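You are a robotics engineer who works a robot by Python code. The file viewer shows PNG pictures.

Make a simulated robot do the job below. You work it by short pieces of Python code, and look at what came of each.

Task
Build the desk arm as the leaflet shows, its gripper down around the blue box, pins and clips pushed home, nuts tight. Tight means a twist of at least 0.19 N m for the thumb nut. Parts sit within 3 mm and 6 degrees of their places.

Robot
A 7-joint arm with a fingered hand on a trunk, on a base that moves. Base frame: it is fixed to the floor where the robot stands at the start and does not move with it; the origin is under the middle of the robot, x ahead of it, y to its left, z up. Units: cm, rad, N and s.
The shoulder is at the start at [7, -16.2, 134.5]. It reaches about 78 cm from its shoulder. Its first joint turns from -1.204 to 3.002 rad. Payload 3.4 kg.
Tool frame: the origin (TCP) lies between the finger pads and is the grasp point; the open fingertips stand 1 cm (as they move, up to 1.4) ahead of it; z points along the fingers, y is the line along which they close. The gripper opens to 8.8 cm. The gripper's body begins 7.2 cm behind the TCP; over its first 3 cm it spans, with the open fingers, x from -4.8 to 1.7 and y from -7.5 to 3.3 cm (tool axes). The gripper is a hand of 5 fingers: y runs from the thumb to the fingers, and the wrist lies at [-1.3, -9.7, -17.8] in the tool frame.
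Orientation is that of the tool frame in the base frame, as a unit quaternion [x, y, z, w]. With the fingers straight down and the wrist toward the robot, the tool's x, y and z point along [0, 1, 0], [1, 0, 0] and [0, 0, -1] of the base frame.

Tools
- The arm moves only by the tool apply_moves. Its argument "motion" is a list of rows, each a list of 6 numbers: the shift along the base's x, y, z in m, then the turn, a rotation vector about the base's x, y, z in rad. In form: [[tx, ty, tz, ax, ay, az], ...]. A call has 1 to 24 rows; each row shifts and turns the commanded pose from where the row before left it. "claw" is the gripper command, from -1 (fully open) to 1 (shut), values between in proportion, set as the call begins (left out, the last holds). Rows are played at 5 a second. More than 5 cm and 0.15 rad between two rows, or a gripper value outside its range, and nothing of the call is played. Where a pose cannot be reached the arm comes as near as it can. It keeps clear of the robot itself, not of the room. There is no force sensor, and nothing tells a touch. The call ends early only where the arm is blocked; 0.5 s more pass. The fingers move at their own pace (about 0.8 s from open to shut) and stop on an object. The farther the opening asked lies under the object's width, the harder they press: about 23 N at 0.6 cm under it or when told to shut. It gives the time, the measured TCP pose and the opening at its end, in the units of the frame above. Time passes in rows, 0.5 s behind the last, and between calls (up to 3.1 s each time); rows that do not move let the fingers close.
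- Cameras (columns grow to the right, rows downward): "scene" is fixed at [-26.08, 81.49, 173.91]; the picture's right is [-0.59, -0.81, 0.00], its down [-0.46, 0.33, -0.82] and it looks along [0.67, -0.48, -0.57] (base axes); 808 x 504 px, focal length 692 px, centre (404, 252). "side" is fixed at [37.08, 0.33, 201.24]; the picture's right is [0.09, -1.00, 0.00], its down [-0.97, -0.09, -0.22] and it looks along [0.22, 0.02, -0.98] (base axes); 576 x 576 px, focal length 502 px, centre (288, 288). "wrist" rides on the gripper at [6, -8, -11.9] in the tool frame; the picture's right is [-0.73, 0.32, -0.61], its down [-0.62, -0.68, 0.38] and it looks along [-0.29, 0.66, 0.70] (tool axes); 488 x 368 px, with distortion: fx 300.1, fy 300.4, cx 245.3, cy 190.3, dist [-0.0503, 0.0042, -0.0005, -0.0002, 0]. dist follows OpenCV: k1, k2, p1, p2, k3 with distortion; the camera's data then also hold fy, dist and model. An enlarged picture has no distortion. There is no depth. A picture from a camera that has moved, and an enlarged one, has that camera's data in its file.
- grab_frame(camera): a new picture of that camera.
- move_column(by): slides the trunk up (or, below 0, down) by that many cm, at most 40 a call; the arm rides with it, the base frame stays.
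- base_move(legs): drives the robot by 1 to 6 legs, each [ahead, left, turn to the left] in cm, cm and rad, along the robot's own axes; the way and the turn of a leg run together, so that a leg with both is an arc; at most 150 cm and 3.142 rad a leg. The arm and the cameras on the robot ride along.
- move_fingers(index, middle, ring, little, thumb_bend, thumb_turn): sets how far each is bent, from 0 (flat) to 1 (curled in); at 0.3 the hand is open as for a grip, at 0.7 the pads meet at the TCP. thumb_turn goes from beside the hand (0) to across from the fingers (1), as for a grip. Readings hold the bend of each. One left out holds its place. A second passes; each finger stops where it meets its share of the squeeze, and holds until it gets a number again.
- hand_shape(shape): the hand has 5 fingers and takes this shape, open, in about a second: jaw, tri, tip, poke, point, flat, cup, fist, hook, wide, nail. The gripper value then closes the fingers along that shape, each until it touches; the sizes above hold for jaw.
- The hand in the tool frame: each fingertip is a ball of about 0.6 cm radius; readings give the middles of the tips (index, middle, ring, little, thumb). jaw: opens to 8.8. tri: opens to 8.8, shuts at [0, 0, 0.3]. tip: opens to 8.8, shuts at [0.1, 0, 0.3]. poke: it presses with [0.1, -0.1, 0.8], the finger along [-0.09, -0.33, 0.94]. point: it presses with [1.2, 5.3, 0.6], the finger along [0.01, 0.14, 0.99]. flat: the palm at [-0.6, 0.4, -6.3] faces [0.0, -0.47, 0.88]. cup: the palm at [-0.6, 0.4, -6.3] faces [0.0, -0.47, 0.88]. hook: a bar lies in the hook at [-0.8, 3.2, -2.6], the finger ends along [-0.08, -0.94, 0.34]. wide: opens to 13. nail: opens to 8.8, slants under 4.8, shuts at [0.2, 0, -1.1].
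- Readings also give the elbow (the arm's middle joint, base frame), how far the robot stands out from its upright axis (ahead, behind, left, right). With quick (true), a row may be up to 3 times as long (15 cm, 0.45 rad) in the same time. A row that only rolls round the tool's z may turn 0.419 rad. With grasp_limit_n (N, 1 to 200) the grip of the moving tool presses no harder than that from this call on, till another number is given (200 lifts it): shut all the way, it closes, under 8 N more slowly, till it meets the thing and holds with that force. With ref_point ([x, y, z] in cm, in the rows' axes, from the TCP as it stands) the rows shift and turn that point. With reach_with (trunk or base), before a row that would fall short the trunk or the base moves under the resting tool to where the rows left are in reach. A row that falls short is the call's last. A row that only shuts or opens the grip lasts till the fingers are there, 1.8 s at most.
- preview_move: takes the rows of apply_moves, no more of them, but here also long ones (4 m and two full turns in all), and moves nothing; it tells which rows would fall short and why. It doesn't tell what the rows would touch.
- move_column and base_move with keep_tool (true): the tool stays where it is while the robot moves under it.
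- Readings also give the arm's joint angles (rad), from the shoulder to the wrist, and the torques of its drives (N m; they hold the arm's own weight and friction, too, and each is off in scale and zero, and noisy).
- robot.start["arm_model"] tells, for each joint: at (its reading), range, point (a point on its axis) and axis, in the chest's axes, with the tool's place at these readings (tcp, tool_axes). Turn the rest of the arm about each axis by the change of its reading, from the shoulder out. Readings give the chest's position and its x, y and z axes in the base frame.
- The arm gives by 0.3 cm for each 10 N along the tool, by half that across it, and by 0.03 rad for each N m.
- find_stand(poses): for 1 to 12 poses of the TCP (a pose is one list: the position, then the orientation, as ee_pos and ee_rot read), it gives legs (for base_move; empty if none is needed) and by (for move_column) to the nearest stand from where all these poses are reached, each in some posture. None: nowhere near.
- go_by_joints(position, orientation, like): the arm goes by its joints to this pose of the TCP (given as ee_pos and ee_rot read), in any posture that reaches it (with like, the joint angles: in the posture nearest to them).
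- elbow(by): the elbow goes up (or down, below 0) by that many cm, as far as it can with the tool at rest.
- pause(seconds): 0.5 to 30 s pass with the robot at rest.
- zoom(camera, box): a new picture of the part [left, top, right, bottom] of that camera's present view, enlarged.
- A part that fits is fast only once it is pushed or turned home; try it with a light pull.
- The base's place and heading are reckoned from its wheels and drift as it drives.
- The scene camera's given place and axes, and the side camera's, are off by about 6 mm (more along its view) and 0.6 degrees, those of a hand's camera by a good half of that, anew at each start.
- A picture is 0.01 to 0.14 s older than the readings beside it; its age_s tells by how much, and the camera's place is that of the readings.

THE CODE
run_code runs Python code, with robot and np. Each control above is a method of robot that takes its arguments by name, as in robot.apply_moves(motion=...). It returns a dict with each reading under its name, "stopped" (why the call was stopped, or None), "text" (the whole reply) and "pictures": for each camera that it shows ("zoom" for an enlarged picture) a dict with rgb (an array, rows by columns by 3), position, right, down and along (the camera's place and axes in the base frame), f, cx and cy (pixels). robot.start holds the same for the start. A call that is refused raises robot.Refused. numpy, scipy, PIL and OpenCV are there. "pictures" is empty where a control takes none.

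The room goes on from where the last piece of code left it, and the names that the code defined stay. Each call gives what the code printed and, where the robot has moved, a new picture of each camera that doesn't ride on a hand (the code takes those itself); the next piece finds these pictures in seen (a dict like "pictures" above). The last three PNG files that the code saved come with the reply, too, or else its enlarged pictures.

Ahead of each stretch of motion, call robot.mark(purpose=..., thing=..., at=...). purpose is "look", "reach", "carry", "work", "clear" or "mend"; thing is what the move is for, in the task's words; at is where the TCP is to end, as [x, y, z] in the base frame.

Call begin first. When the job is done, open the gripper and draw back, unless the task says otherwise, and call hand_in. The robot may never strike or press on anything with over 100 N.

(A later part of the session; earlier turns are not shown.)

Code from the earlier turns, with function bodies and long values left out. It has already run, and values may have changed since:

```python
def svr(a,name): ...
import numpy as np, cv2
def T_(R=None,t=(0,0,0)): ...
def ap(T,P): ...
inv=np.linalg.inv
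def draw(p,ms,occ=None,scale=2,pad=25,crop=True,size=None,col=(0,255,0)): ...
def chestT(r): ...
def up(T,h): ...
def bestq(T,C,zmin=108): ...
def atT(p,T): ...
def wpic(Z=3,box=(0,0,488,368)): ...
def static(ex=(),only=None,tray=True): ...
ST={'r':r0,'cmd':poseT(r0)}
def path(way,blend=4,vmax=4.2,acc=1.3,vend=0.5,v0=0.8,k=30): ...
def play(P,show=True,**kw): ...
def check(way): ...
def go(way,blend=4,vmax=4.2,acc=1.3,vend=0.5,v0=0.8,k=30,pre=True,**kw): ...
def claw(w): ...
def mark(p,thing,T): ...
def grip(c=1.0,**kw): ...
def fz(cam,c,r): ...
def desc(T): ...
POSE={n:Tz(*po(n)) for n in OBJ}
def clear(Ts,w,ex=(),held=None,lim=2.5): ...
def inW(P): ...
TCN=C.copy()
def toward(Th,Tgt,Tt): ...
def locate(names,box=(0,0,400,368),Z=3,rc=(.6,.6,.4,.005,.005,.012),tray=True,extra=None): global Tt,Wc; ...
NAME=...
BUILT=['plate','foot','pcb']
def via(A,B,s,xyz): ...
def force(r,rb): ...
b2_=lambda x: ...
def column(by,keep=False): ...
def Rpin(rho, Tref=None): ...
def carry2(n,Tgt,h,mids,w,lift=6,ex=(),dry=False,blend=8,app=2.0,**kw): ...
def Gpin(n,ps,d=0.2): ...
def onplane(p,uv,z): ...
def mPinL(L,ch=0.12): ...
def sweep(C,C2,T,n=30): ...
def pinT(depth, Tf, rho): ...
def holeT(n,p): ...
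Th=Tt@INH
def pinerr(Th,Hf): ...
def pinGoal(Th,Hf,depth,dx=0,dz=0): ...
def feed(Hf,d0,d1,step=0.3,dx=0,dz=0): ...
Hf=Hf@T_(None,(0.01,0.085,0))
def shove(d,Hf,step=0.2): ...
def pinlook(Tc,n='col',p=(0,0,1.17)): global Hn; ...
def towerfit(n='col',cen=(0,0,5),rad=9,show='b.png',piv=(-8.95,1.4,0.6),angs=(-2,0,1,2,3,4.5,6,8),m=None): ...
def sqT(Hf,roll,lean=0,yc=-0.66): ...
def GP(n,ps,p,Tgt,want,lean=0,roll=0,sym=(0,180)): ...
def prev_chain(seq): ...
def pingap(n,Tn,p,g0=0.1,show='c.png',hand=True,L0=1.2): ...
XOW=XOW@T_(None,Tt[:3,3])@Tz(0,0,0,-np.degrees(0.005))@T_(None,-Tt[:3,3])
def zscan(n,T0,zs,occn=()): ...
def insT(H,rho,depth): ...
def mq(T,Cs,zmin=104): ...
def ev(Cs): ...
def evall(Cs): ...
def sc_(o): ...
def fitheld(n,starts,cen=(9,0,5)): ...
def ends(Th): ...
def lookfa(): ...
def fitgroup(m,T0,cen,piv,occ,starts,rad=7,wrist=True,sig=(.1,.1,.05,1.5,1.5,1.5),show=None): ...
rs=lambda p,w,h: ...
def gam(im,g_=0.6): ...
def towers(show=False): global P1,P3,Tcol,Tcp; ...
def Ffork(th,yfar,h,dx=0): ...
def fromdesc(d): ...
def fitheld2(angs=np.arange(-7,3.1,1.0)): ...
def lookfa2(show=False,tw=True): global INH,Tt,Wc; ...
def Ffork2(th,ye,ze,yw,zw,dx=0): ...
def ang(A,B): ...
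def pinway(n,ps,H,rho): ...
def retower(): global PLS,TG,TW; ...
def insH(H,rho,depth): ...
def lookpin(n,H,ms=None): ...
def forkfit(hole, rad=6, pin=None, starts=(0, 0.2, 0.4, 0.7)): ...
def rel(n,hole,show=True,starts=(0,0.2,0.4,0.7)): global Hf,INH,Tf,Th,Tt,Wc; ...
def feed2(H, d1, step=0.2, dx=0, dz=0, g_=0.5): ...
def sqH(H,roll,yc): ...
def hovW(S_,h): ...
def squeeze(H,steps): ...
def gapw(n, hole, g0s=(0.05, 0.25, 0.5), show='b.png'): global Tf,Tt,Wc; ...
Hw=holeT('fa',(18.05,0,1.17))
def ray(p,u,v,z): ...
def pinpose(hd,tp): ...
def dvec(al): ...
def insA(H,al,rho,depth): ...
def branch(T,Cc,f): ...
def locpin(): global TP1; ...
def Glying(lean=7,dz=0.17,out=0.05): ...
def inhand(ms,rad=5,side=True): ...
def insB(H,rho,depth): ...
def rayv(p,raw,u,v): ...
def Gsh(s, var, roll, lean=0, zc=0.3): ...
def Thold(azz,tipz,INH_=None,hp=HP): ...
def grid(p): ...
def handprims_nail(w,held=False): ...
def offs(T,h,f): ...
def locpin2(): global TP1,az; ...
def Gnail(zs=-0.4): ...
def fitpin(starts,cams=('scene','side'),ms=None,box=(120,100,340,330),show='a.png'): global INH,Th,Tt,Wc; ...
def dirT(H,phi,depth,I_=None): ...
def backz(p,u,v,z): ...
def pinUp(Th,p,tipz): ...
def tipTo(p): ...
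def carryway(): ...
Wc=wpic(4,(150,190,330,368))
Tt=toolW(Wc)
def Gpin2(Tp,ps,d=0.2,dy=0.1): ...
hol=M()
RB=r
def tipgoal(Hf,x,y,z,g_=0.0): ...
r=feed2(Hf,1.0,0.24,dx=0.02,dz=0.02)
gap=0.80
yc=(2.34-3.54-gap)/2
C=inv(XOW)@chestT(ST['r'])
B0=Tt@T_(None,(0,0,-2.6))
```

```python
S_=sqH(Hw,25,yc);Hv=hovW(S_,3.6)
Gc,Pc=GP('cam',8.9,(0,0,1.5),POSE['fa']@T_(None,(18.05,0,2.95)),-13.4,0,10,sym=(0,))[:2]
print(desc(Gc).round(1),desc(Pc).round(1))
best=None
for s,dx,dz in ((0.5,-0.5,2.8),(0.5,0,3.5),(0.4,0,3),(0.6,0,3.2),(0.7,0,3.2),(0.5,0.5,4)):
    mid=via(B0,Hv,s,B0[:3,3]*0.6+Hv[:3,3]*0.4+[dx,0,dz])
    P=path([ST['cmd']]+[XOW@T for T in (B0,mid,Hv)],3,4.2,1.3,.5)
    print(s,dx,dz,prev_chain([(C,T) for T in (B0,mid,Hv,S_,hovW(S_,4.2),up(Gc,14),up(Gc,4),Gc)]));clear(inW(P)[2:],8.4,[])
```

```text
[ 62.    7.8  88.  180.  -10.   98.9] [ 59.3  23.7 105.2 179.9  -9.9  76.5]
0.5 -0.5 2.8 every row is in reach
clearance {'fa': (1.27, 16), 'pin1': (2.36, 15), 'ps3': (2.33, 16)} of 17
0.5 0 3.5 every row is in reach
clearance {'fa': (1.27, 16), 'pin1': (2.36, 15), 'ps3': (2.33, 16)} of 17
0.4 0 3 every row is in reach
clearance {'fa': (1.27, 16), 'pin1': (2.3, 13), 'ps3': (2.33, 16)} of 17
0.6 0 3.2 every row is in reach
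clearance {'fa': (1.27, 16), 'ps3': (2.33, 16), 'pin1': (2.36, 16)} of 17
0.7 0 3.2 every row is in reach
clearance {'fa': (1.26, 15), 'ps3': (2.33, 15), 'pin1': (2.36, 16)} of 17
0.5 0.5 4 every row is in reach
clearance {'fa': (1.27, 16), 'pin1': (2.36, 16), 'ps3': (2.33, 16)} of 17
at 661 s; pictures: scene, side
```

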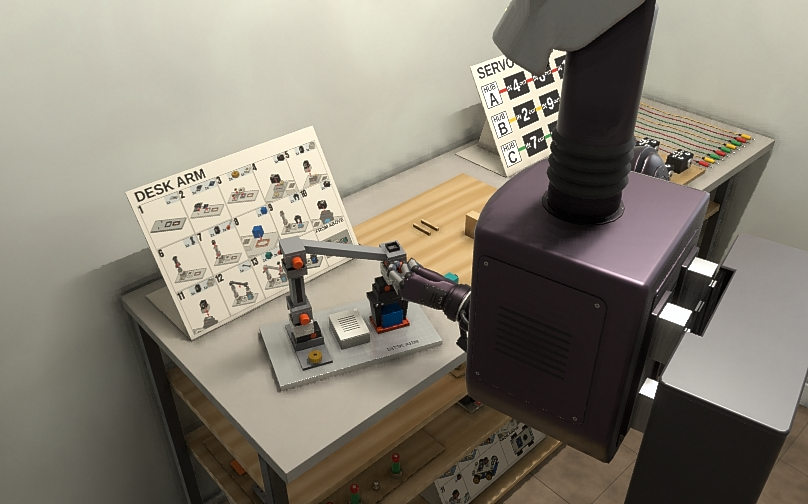

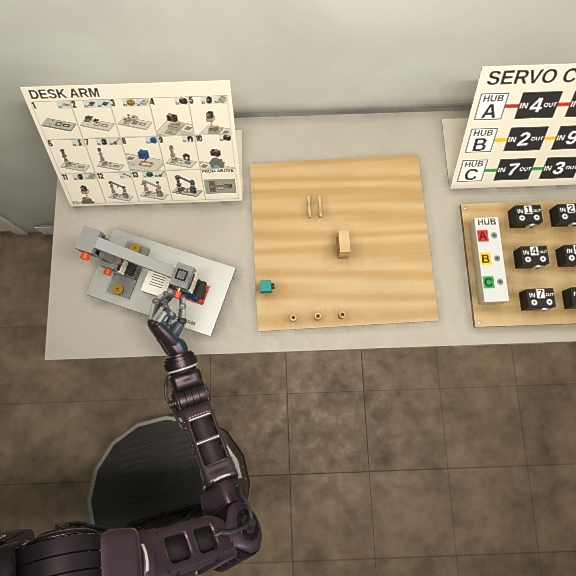

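```python
mid=via(B0,Hv,0.5,B0[:3,3]*0.6+Hv[:3,3]*0.4+[0,0,3.2])
way=[XOW@T for T in (B0,mid,Hv)]
P=[ST['cmd']]*2+path([ST['cmd']]+way,3,4.2,1.3,.5,.8)
ok=check(P[2:]);print(len(P),ok)
assert ok
mark('reach',NAME['pin1'],XOW@S_)
r=play(P,claw=claw(8.4));print(r['fingertips'])
g1,H1=pingap('fa',POSE['fa'],(18.05,0,1.17),g0=0.8)
locate(BUILT,tray=False)
svr(draw(atT(Wc,Tt@TCN),static(only=BUILT,tray=False),crop=False,size=900),'b.png')
```

```text
preview: every row is in reach
21 True
t 667.5 stop None pos [58.61, 21.67, 105.16] w 8.08 q [-0.037, 0.803, 0.098, 1.95, 0.642, -1.124, 0.951] elb [24.12, 4.19, 115.43]
  rows 21 meas-cmd [ 0.179  0.096 -0.111] [ 0.006 -0.002  0.009]
[[0.78, 4.8, 0.29], [-0.69, 4.8, 0.3], [-2.13, -0.55, -4.74], [-2.99, -0.69, -5.18], [-0.04, -4.96, 0.22]]
pin gap,dx,dz,dlen,r [0.912 0.009 0.    0.014 0.785] [0.048 0.018 0.027 0.052 0.013] [64, 4] 0.65
fit cam [-0.004 -0.004  0.01  -0.001  0.     0.   ] part [0. 0. 0. 0. 0. 0.] n [1914] med 0.32 inl 0.89 sd [0. 0. 0. 0. 0. 0.]
tool [ 58.196  22.382 105.342 179.835 -25.241  76.813] resid [ 0.055 -0.03   0.072 -0.016 -0.108 -0.183]
at 667 s; pictures: scene, side, c.png, a.png, b.png
```

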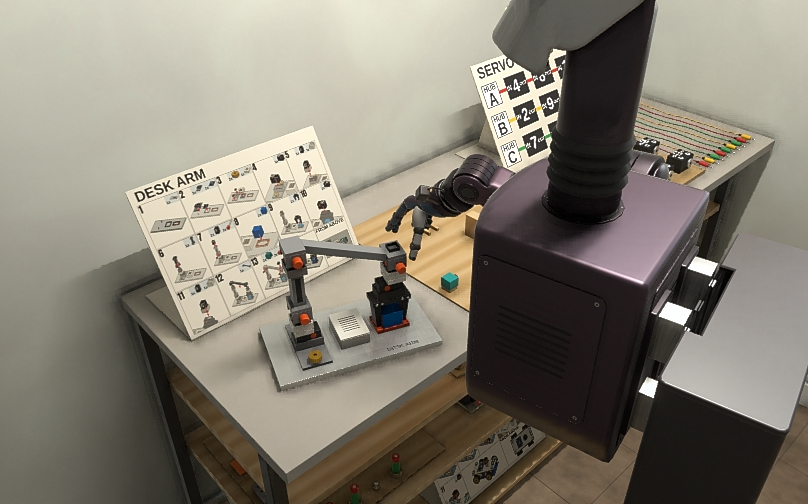

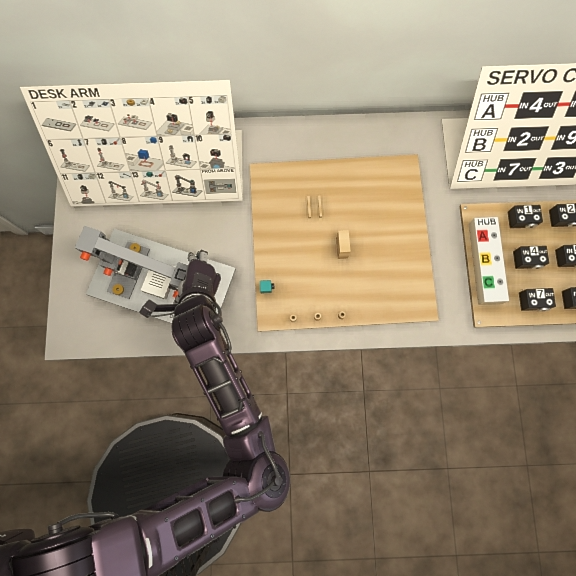

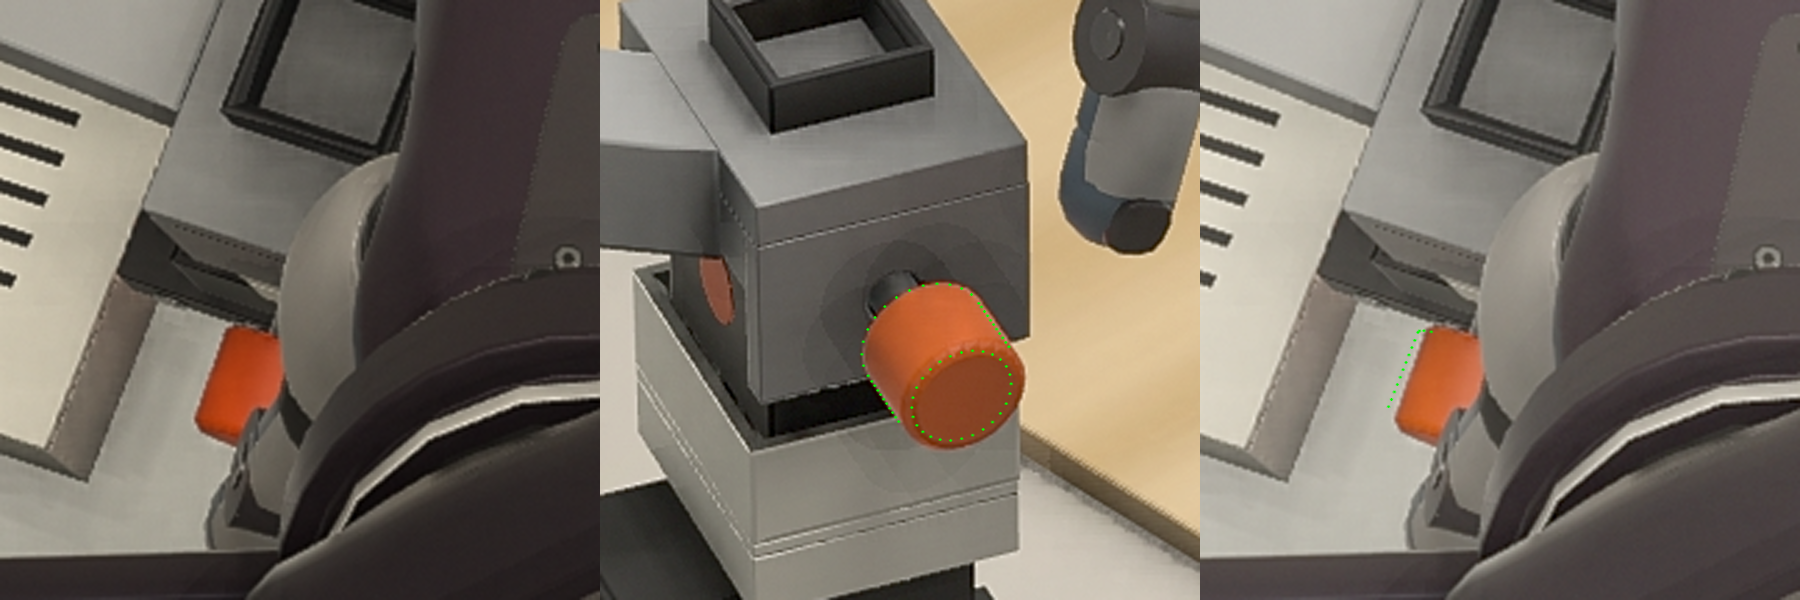

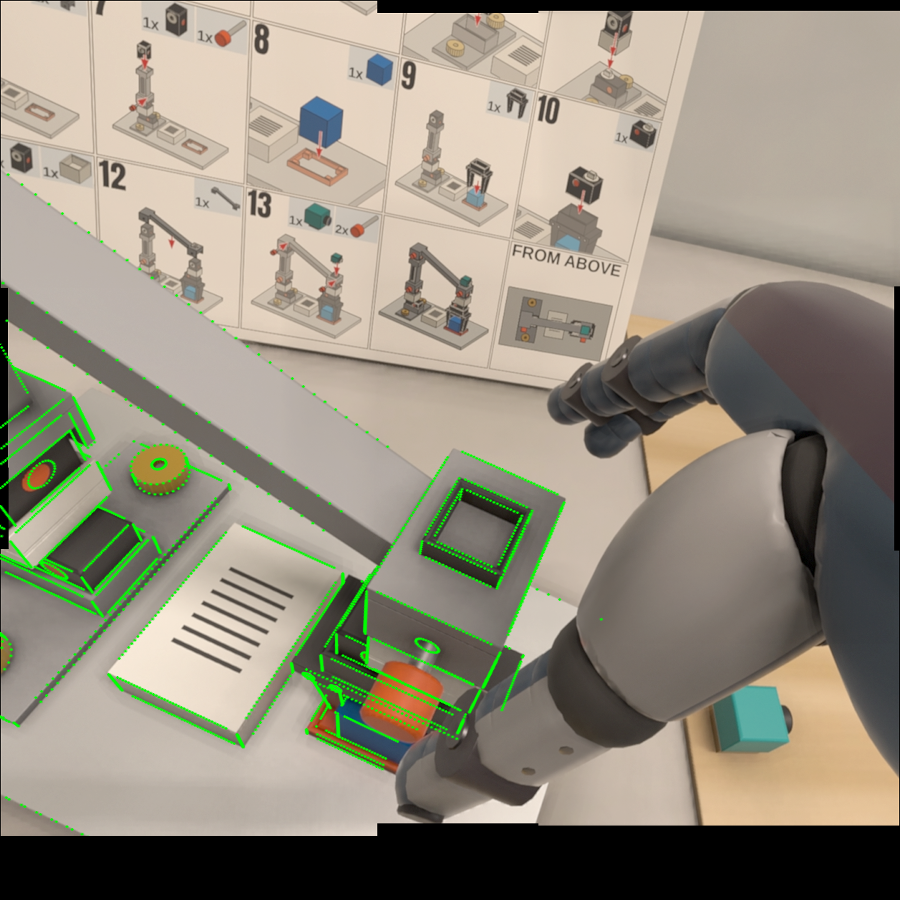

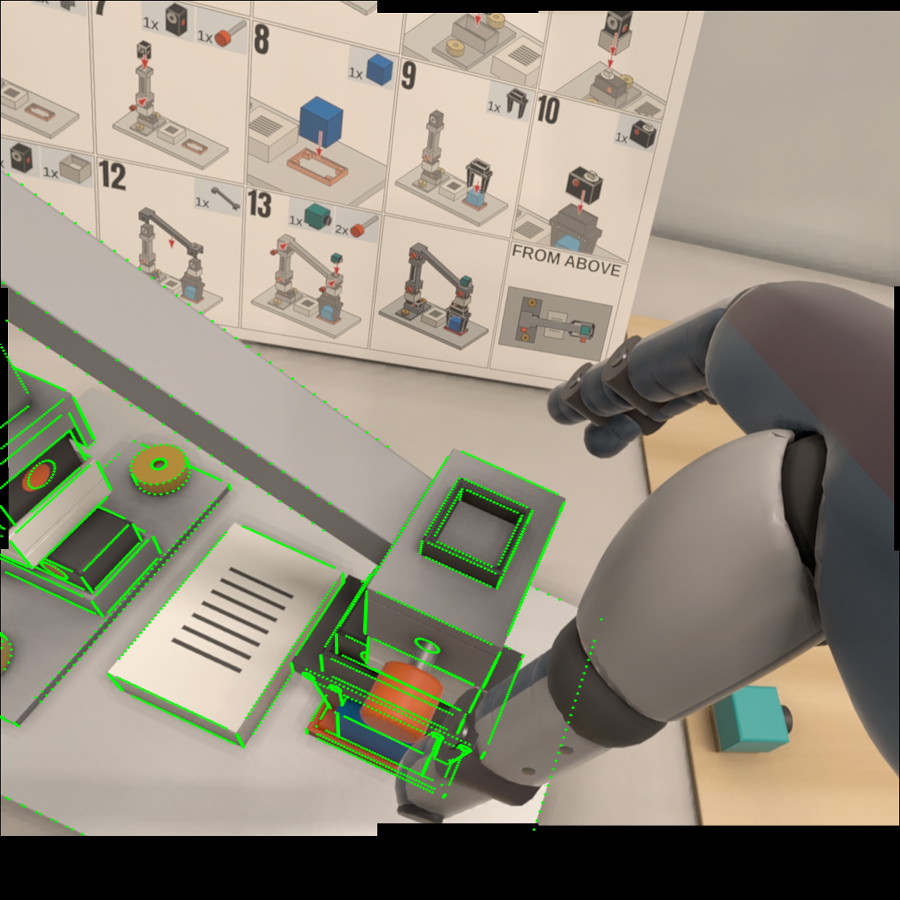

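```python
gap=0.88;yc=(2.34-3.54-gap)/2+0.08;S_=sqH(Hw,25,yc)
N=toward(Tt,S_,Tt)
r=go([N@T_(None,(0,0,-1.8)),N],blend=1,vmax=1.4,vend=0.4);print(r['fingertips'])
locate(BUILT,tray=False)
print('tips in hole frame',ap(inv(Hw)@Tt,np.array(r['fingertips'])[[0,1,4]]).round(2))
svr(np.hstack([cv2.resize(fz(k,Hw[:3,3]-Hw[:3,1]*1,6)['rgb'],(600,600)) for k in ('scene','side')]),'b.png')
```

```text
preview: every row is in reach
t 668.7 stop None pos [58.85, 22.98, 101.87] w 8.08 q [-0.021, 0.73, 0.03, 1.892, 0.546, -1.077, 0.949] elb [23.54, 6.17, 113.32]
  rows 4 meas-cmd [ 0.257 -0.023 -0.203] [ 0.004 -0.     0.007]
[[0.78, 4.8, 0.29], [-0.69, 4.8, 0.3], [-2.13, -0.55, -4.74], [-2.99, -0.69, -5.18], [-0.04, -4.96, 0.22]]
fit cam [-0.001 -0.007 -0.007  0.001 -0.001  0.001] part [0. 0. 0. 0. 0. 0.] n [1837] med 0.32 inl 0.86 sd [0. 0. 0. 0. 0. 0.]
tool [  58.234   23.87   101.931 -179.963  -24.751   76.251] resid [ 0.006  0.087  0.003 -0.055 -0.064 -0.227]
tips in hole frame [[-0.72  3.73  0.11]
 [ 0.61  3.73 -0.51]
 [ 0.02 -6.03 -0.14]]
at 669 s; pictures: scene, side, a.png, b.png
```

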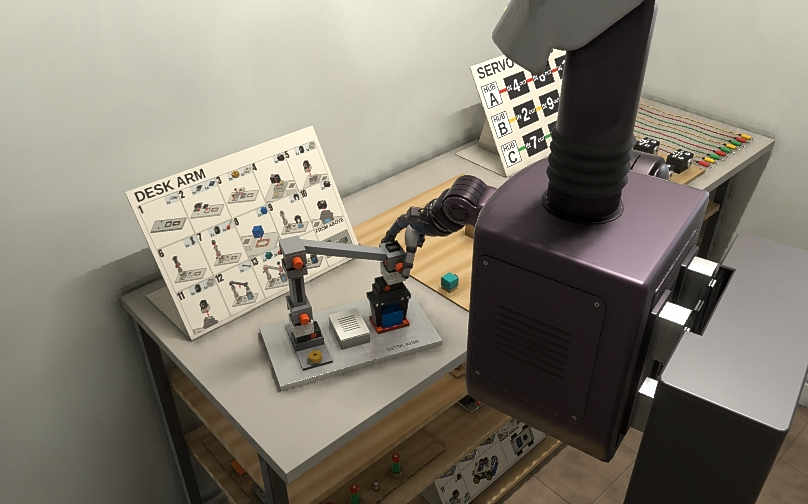

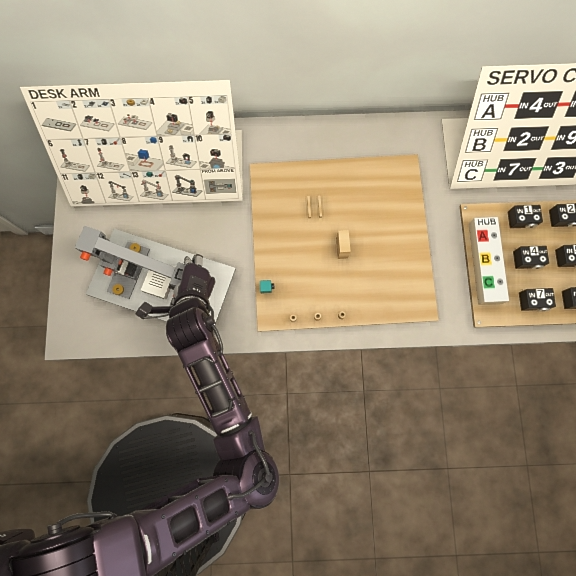

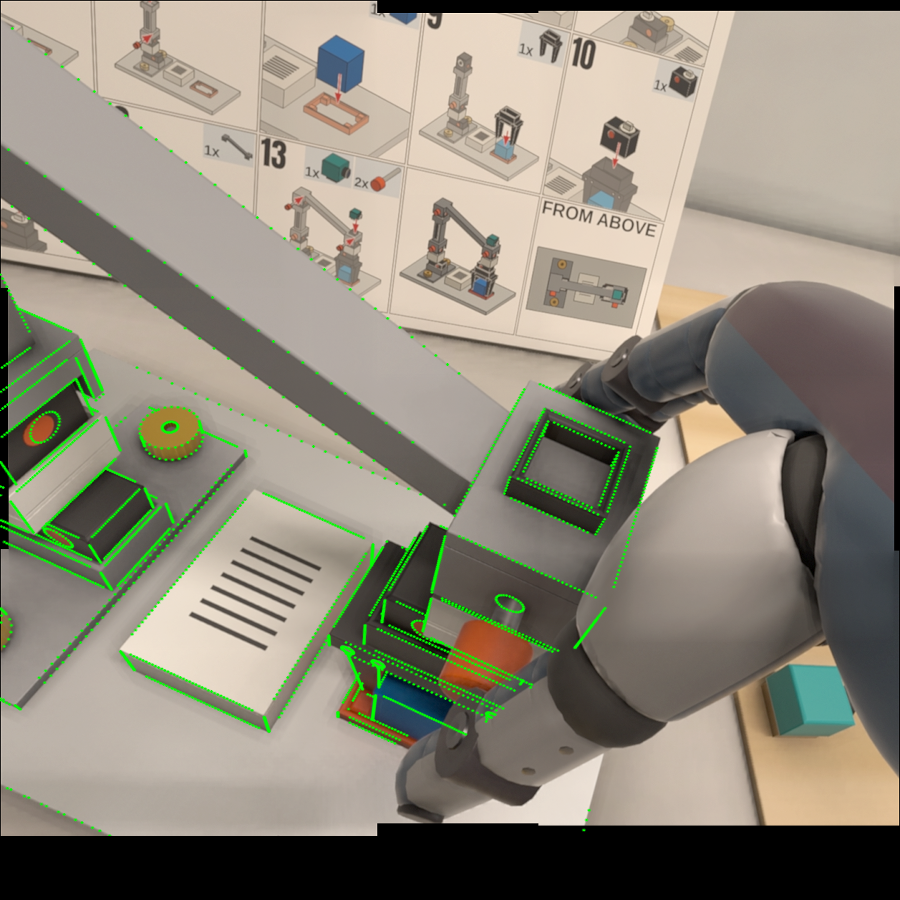

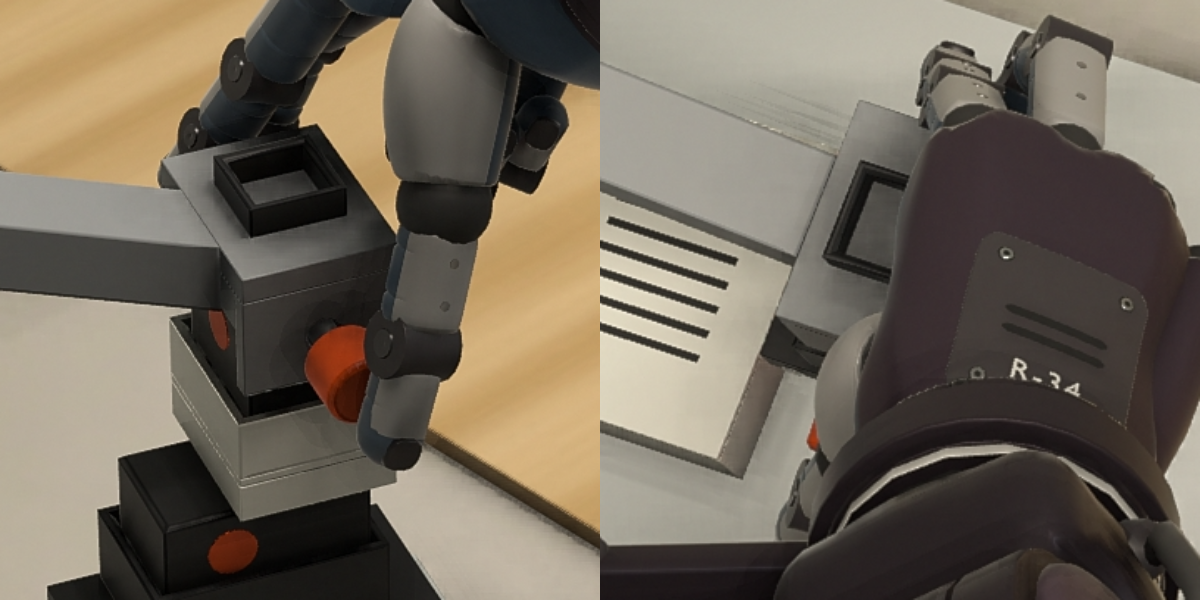

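```python
mark('work',NAME['pin1'],XOW@sqH(Hw,25,-0.52))
r=squeeze(Hw,[(7.0,(0.13,0.15),6),(6.3,(0.22,0),6),(None,(0.21,0),6)])
Tf=forkfit((18.05,0,1.17),starts=(-0.2,0,0.2))
locate(BUILT,tray=False)
print('tips in hole frame',ap(inv(Hw)@Tt,np.array(r['fingertips'])[[0,1,4]]).round(2))
g1,H1=pingap('fa',Tf,(18.05,0,1.17),g0=0.3)
```

```text
t 669.5 stop None pos [58.9, 23.15, 102.02] w 6.96 q [-0.016, 0.731, 0.03, 1.892, 0.55, -1.08, 0.949] elb [23.92, 6.0, 113.4]
  rows 2 meas-cmd [ 0.182  0.18  -0.204] [ 0.004 -0.     0.008]
   tips [[0.74, 3.96, 0.41], [-0.7, 4.12, 0.31], [-0.04, -3.75, 0.29]]
t 670.4 stop None pos [59.13, 23.05, 102.0] w 6.53 q [-0.007, 0.733, 0.026, 1.88, 0.555, -1.079, 0.944] elb [24.09, 6.23, 113.56]
  rows 2 meas-cmd [ 0.199  0.135 -0.224] [ 0.004 -0.     0.008]
   tips [[0.72, 3.8, 0.37], [-0.68, 3.56, 0.32], [-0.04, -3.75, 0.29]]
t 671.3 stop None pos [59.29, 22.88, 101.92] w 5.73 q [-0.002, 0.735, 0.026, 1.873, 0.559, -1.075, 0.939] elb [24.32, 6.02, 113.35]
  rows 2 meas-cmd [ 0.155  0.017 -0.304] [ 0.004 -0.     0.008]
   tips [[0.79, 3.28, 0.28], [-0.69, 3.19, 0.26], [0.0, -3.59, 0.21]]
fork moved [0.022 0.    0.027] [ 0.05  0.01 -0.14] [346, 178] 0.85
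fit cam [ 0.003 -0.009 -0.013  0.001  0.     0.001] part [0. 0. 0. 0. 0. 0.] n [1779] med 0.32 inl 0.87 sd [0. 0. 0. 0. 0. 0.]
tool [ 58.782  23.724 102.129 179.913 -24.687  76.292] resid [ 0.03   0.038  0.062 -0.123 -0.059 -0.322]
tips in hole frame [[-0.72  2.78  0.33]
 [ 0.63  2.68 -0.27]
 [ 0.01 -4.09  0.07]]
pin gap,dx,dz,dlen,r [ 0.135 -0.004  0.003  0.008  0.775] [0.059 0.021 0.028 0.065 0.017] [28, 0] 0.86
at 671 s; pictures: scene, side, a.png, c.png
```

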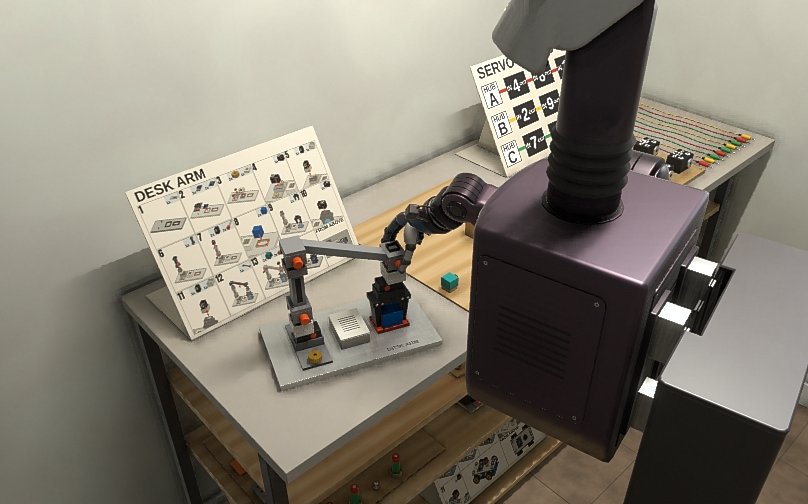

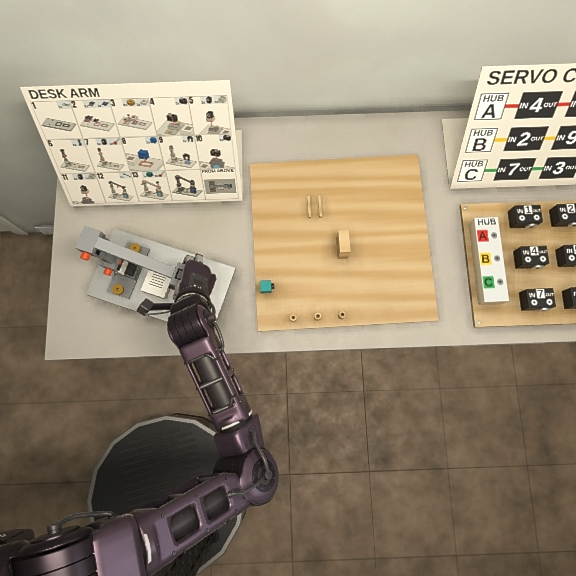

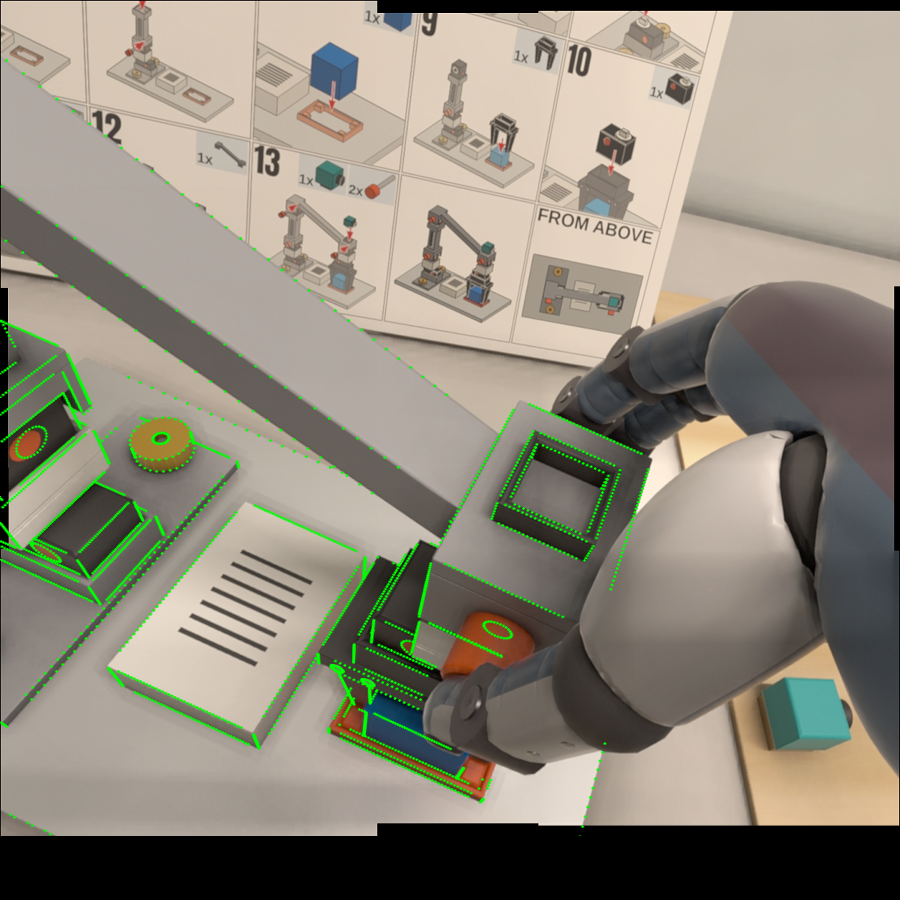

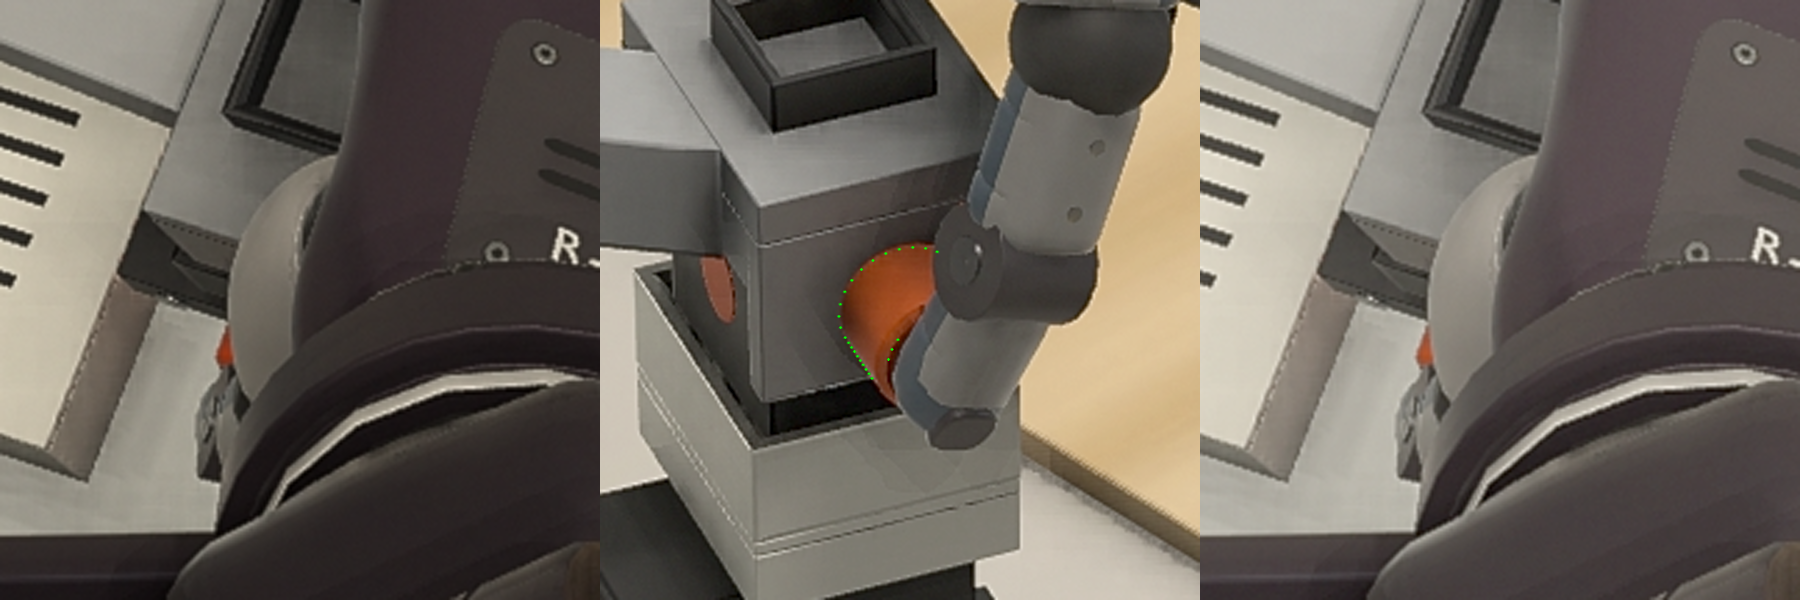

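```python
r=grip(grasp_limit_n=200)
Tf=forkfit((18.05,0,1.17),starts=(-0.2,0,0.2))
g1,H1=pingap('fa',Tf,(18.05,0,1.17),g0=0.1)
svr(wpic(5,(170,230,280,340))['rgb'],'a.png')
```

```text
t 672.0 stop None pos [59.29, 22.87, 101.92] w 5.45 q [-0.002, 0.735, 0.026, 1.873, 0.559, -1.075, 0.939] elb [24.32, 6.02, 113.35]
  tips [[0.9, 3.06, 0.25], [-0.82, 3.04, 0.27], [-2.06, -0.7, -5.29], [-2.94, -0.71, -5.82], [0.05, -3.51, 0.25]]
fork moved [0.05  0.028 0.026] [ 0.05  0.04 -0.04] [344, 179] 0.88
pin gap,dx,dz,dlen,r [ 0.094  0.001  0.001 -0.     0.773] [0.057 0.022 0.028 0.1   0.017] [22, 0] 0.86
at 672 s; pictures: scene, side, c.png, a.png
```

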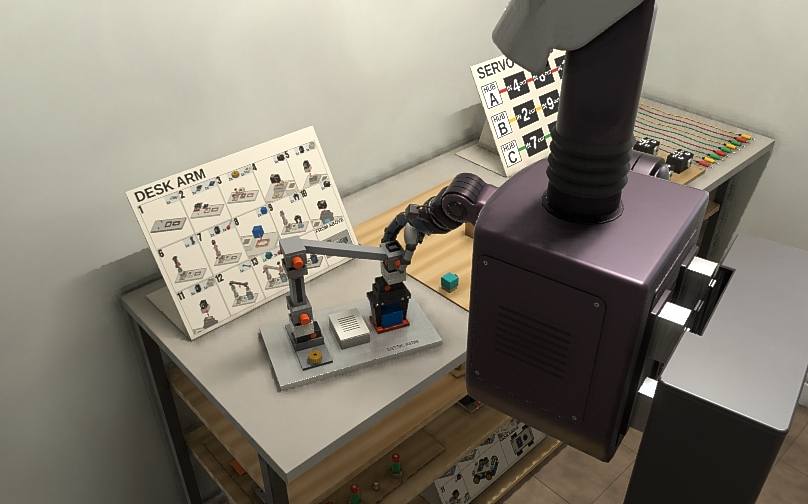

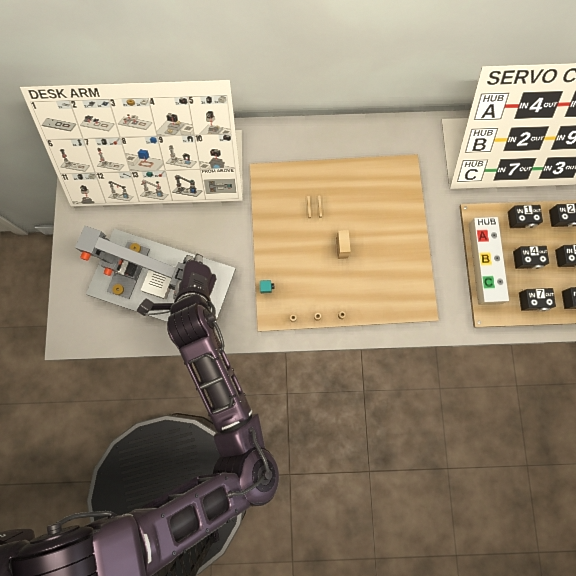

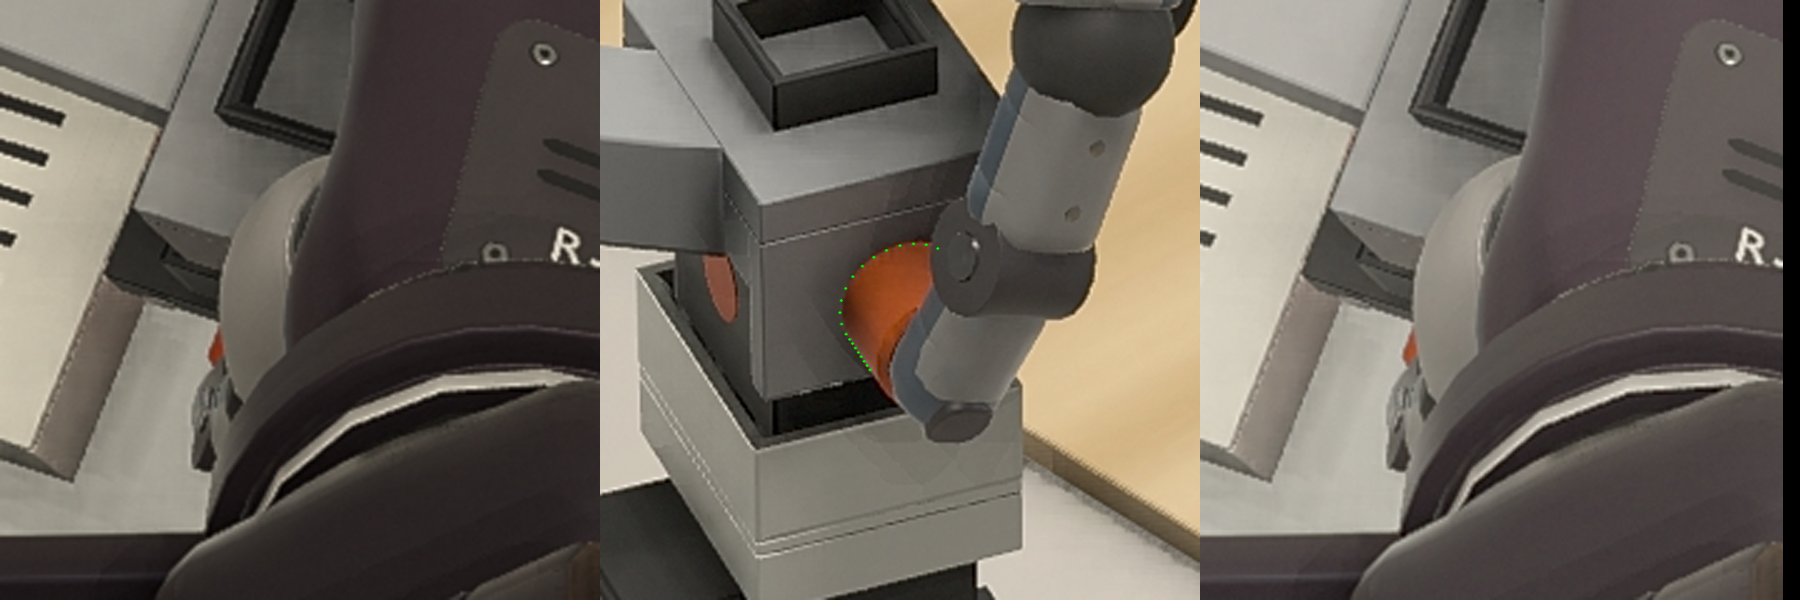

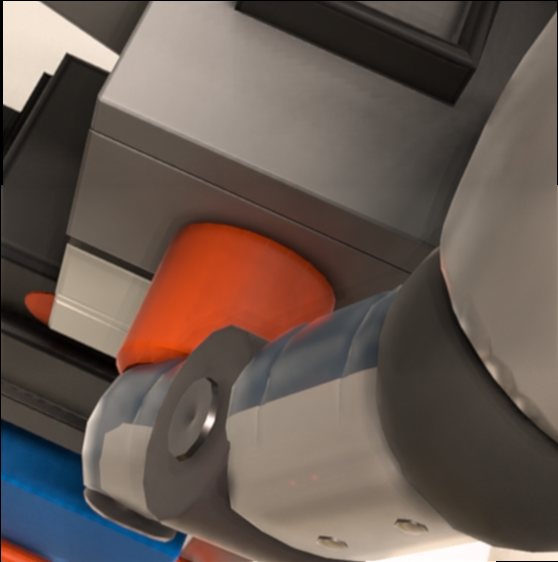

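```python
z1=robot.zoom(camera='wrist',box=[105,45,185,135])['pictures']['zoom']['rgb']
z2=robot.zoom(camera='wrist',box=[170,70,250,160])['pictures']['zoom']['rgb']
z3=robot.zoom(camera='wrist',box=[228,85,308,175])['pictures']['zoom']['rgb']
svr(np.hstack([cv2.resize(z,(600,675),interpolation=cv2.INTER_CUBIC) for z in (z1,z2,z3)]),'a.png')
```

```text
at 672 s; pictures: a.png
```

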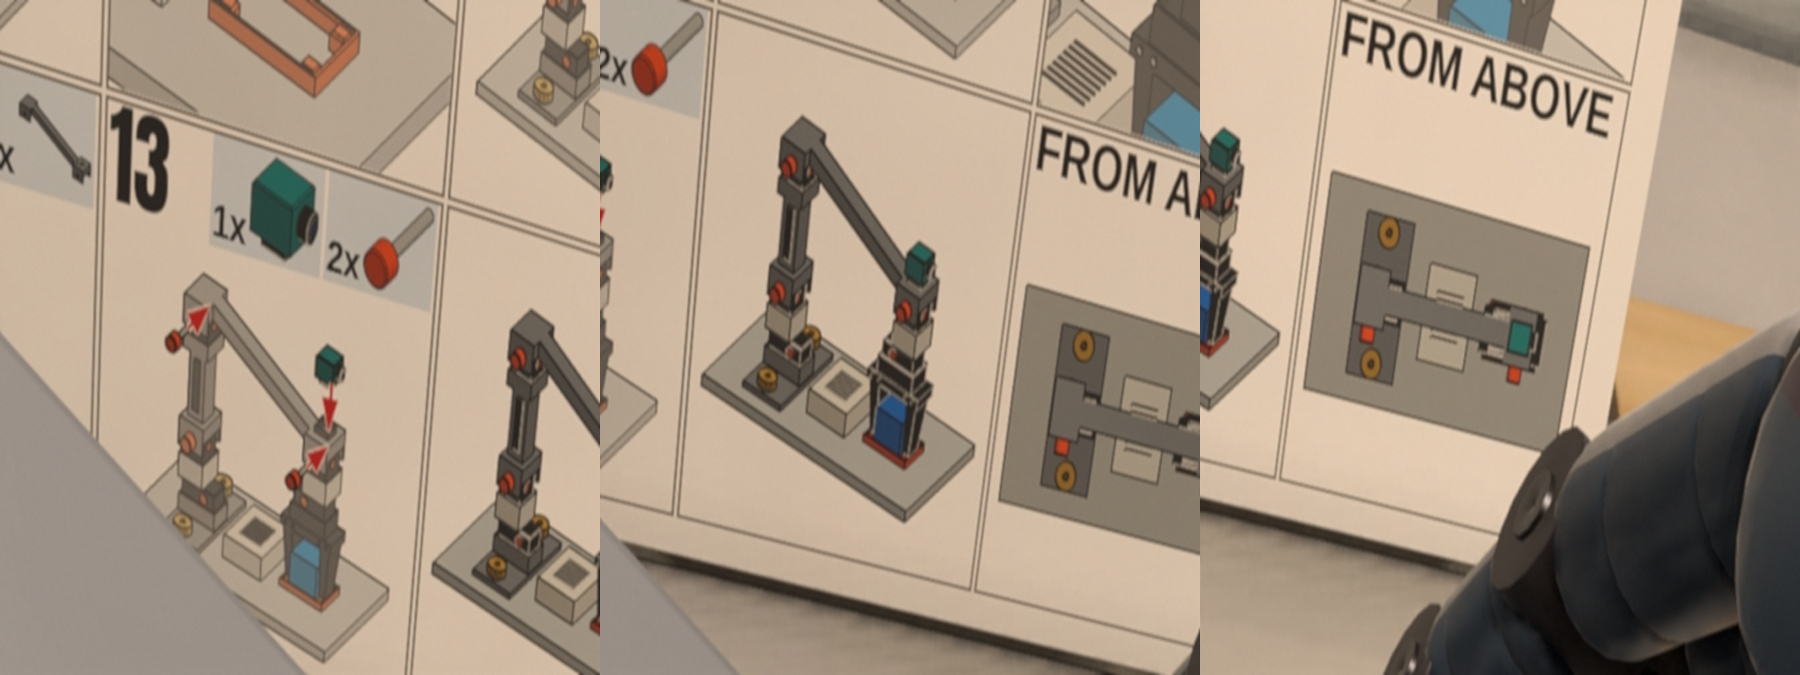

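```python
POSE['pin1']=pinGoal(Th,Hw,0.05)
cW=inv(XOW)@ST['cmd'];Hv=up(Gc,4.2)
L1=cW@T_(None,(0,0,-4.4))
wayW=[L1,via(L1,Hv,0.45,(59.3,14.5,105.0)),via(L1,Hv,0.9,(61.6,8.4,97.5)),Hv]
way=[XOW@T for T in wayW]
P=[ST['cmd']]*2+path([ST['cmd']]+way,3.5,4.4,1.3,.5,.7)
res=clear(inW(P)[1:],7.4,[]);ok=check(P[2:]);print(len(P))
print(prev_chain([(C,T) for T in wayW+[Gc,up(Gc,8),via(Gc,Pc,0.6,(60.5,14,108)),up(Pc,4),Pc,up(Pc,-1)]]))
assert ok and min(v[0] for v in res.values())>0.3
mark('reach',NAME['cam'],XOW@Gc)
r=play(P,claw=claw(7.4))
Tf=forkfit((18.05,0,1.17),starts=(0,))
g1,H1=pingap('fa',Tf,(18.05,0,1.17),g0=0.1)
locate(['plate','cam','box','gr','cover'],extra=hol)
```

```text
clearance {'cp1': (1.89, 0), 'ps3': (1.18, 0), 'fa': (0.69, 0), 'pin1': (0.58, 0)} of 10
preview: every row is in reach
11
every row is in reach
t 675.8 stop None pos [62.48, 7.09, 92.02] w 7.67 q [0.187, 0.869, -0.086, 1.021, 1.278, -0.756, -0.33] elb [28.52, 5.0, 117.08]
  rows 11 meas-cmd [ 0.236  0.096 -0.076] [0.004 0.002 0.011]
fork moved [0.006 0.017 0.001] [0.02 0.06 0.07] [389, 461] 0.92
pin gap,dx,dz,dlen,r [ 0.07   0.041 -0.028  0.064  0.786] [0.022 0.011 0.02  0.027 0.011] [65, 69] 0.73
fit cam [ 0.045  0.003 -0.043 -0.     0.001  0.001] part [0. 0. 0. 0. 0. 0.] n [322] med 0.31 inl 0.95 sd [0. 0. 0. 0. 0. 0.]
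tool [  62.282    7.873   92.214 -179.842  -10.226   99.27 ] resid [ 0.01  -0.039 -0.013 -0.026  0.105 -0.147]
at 676 s; pictures: scene, side, c.png, a.png
```

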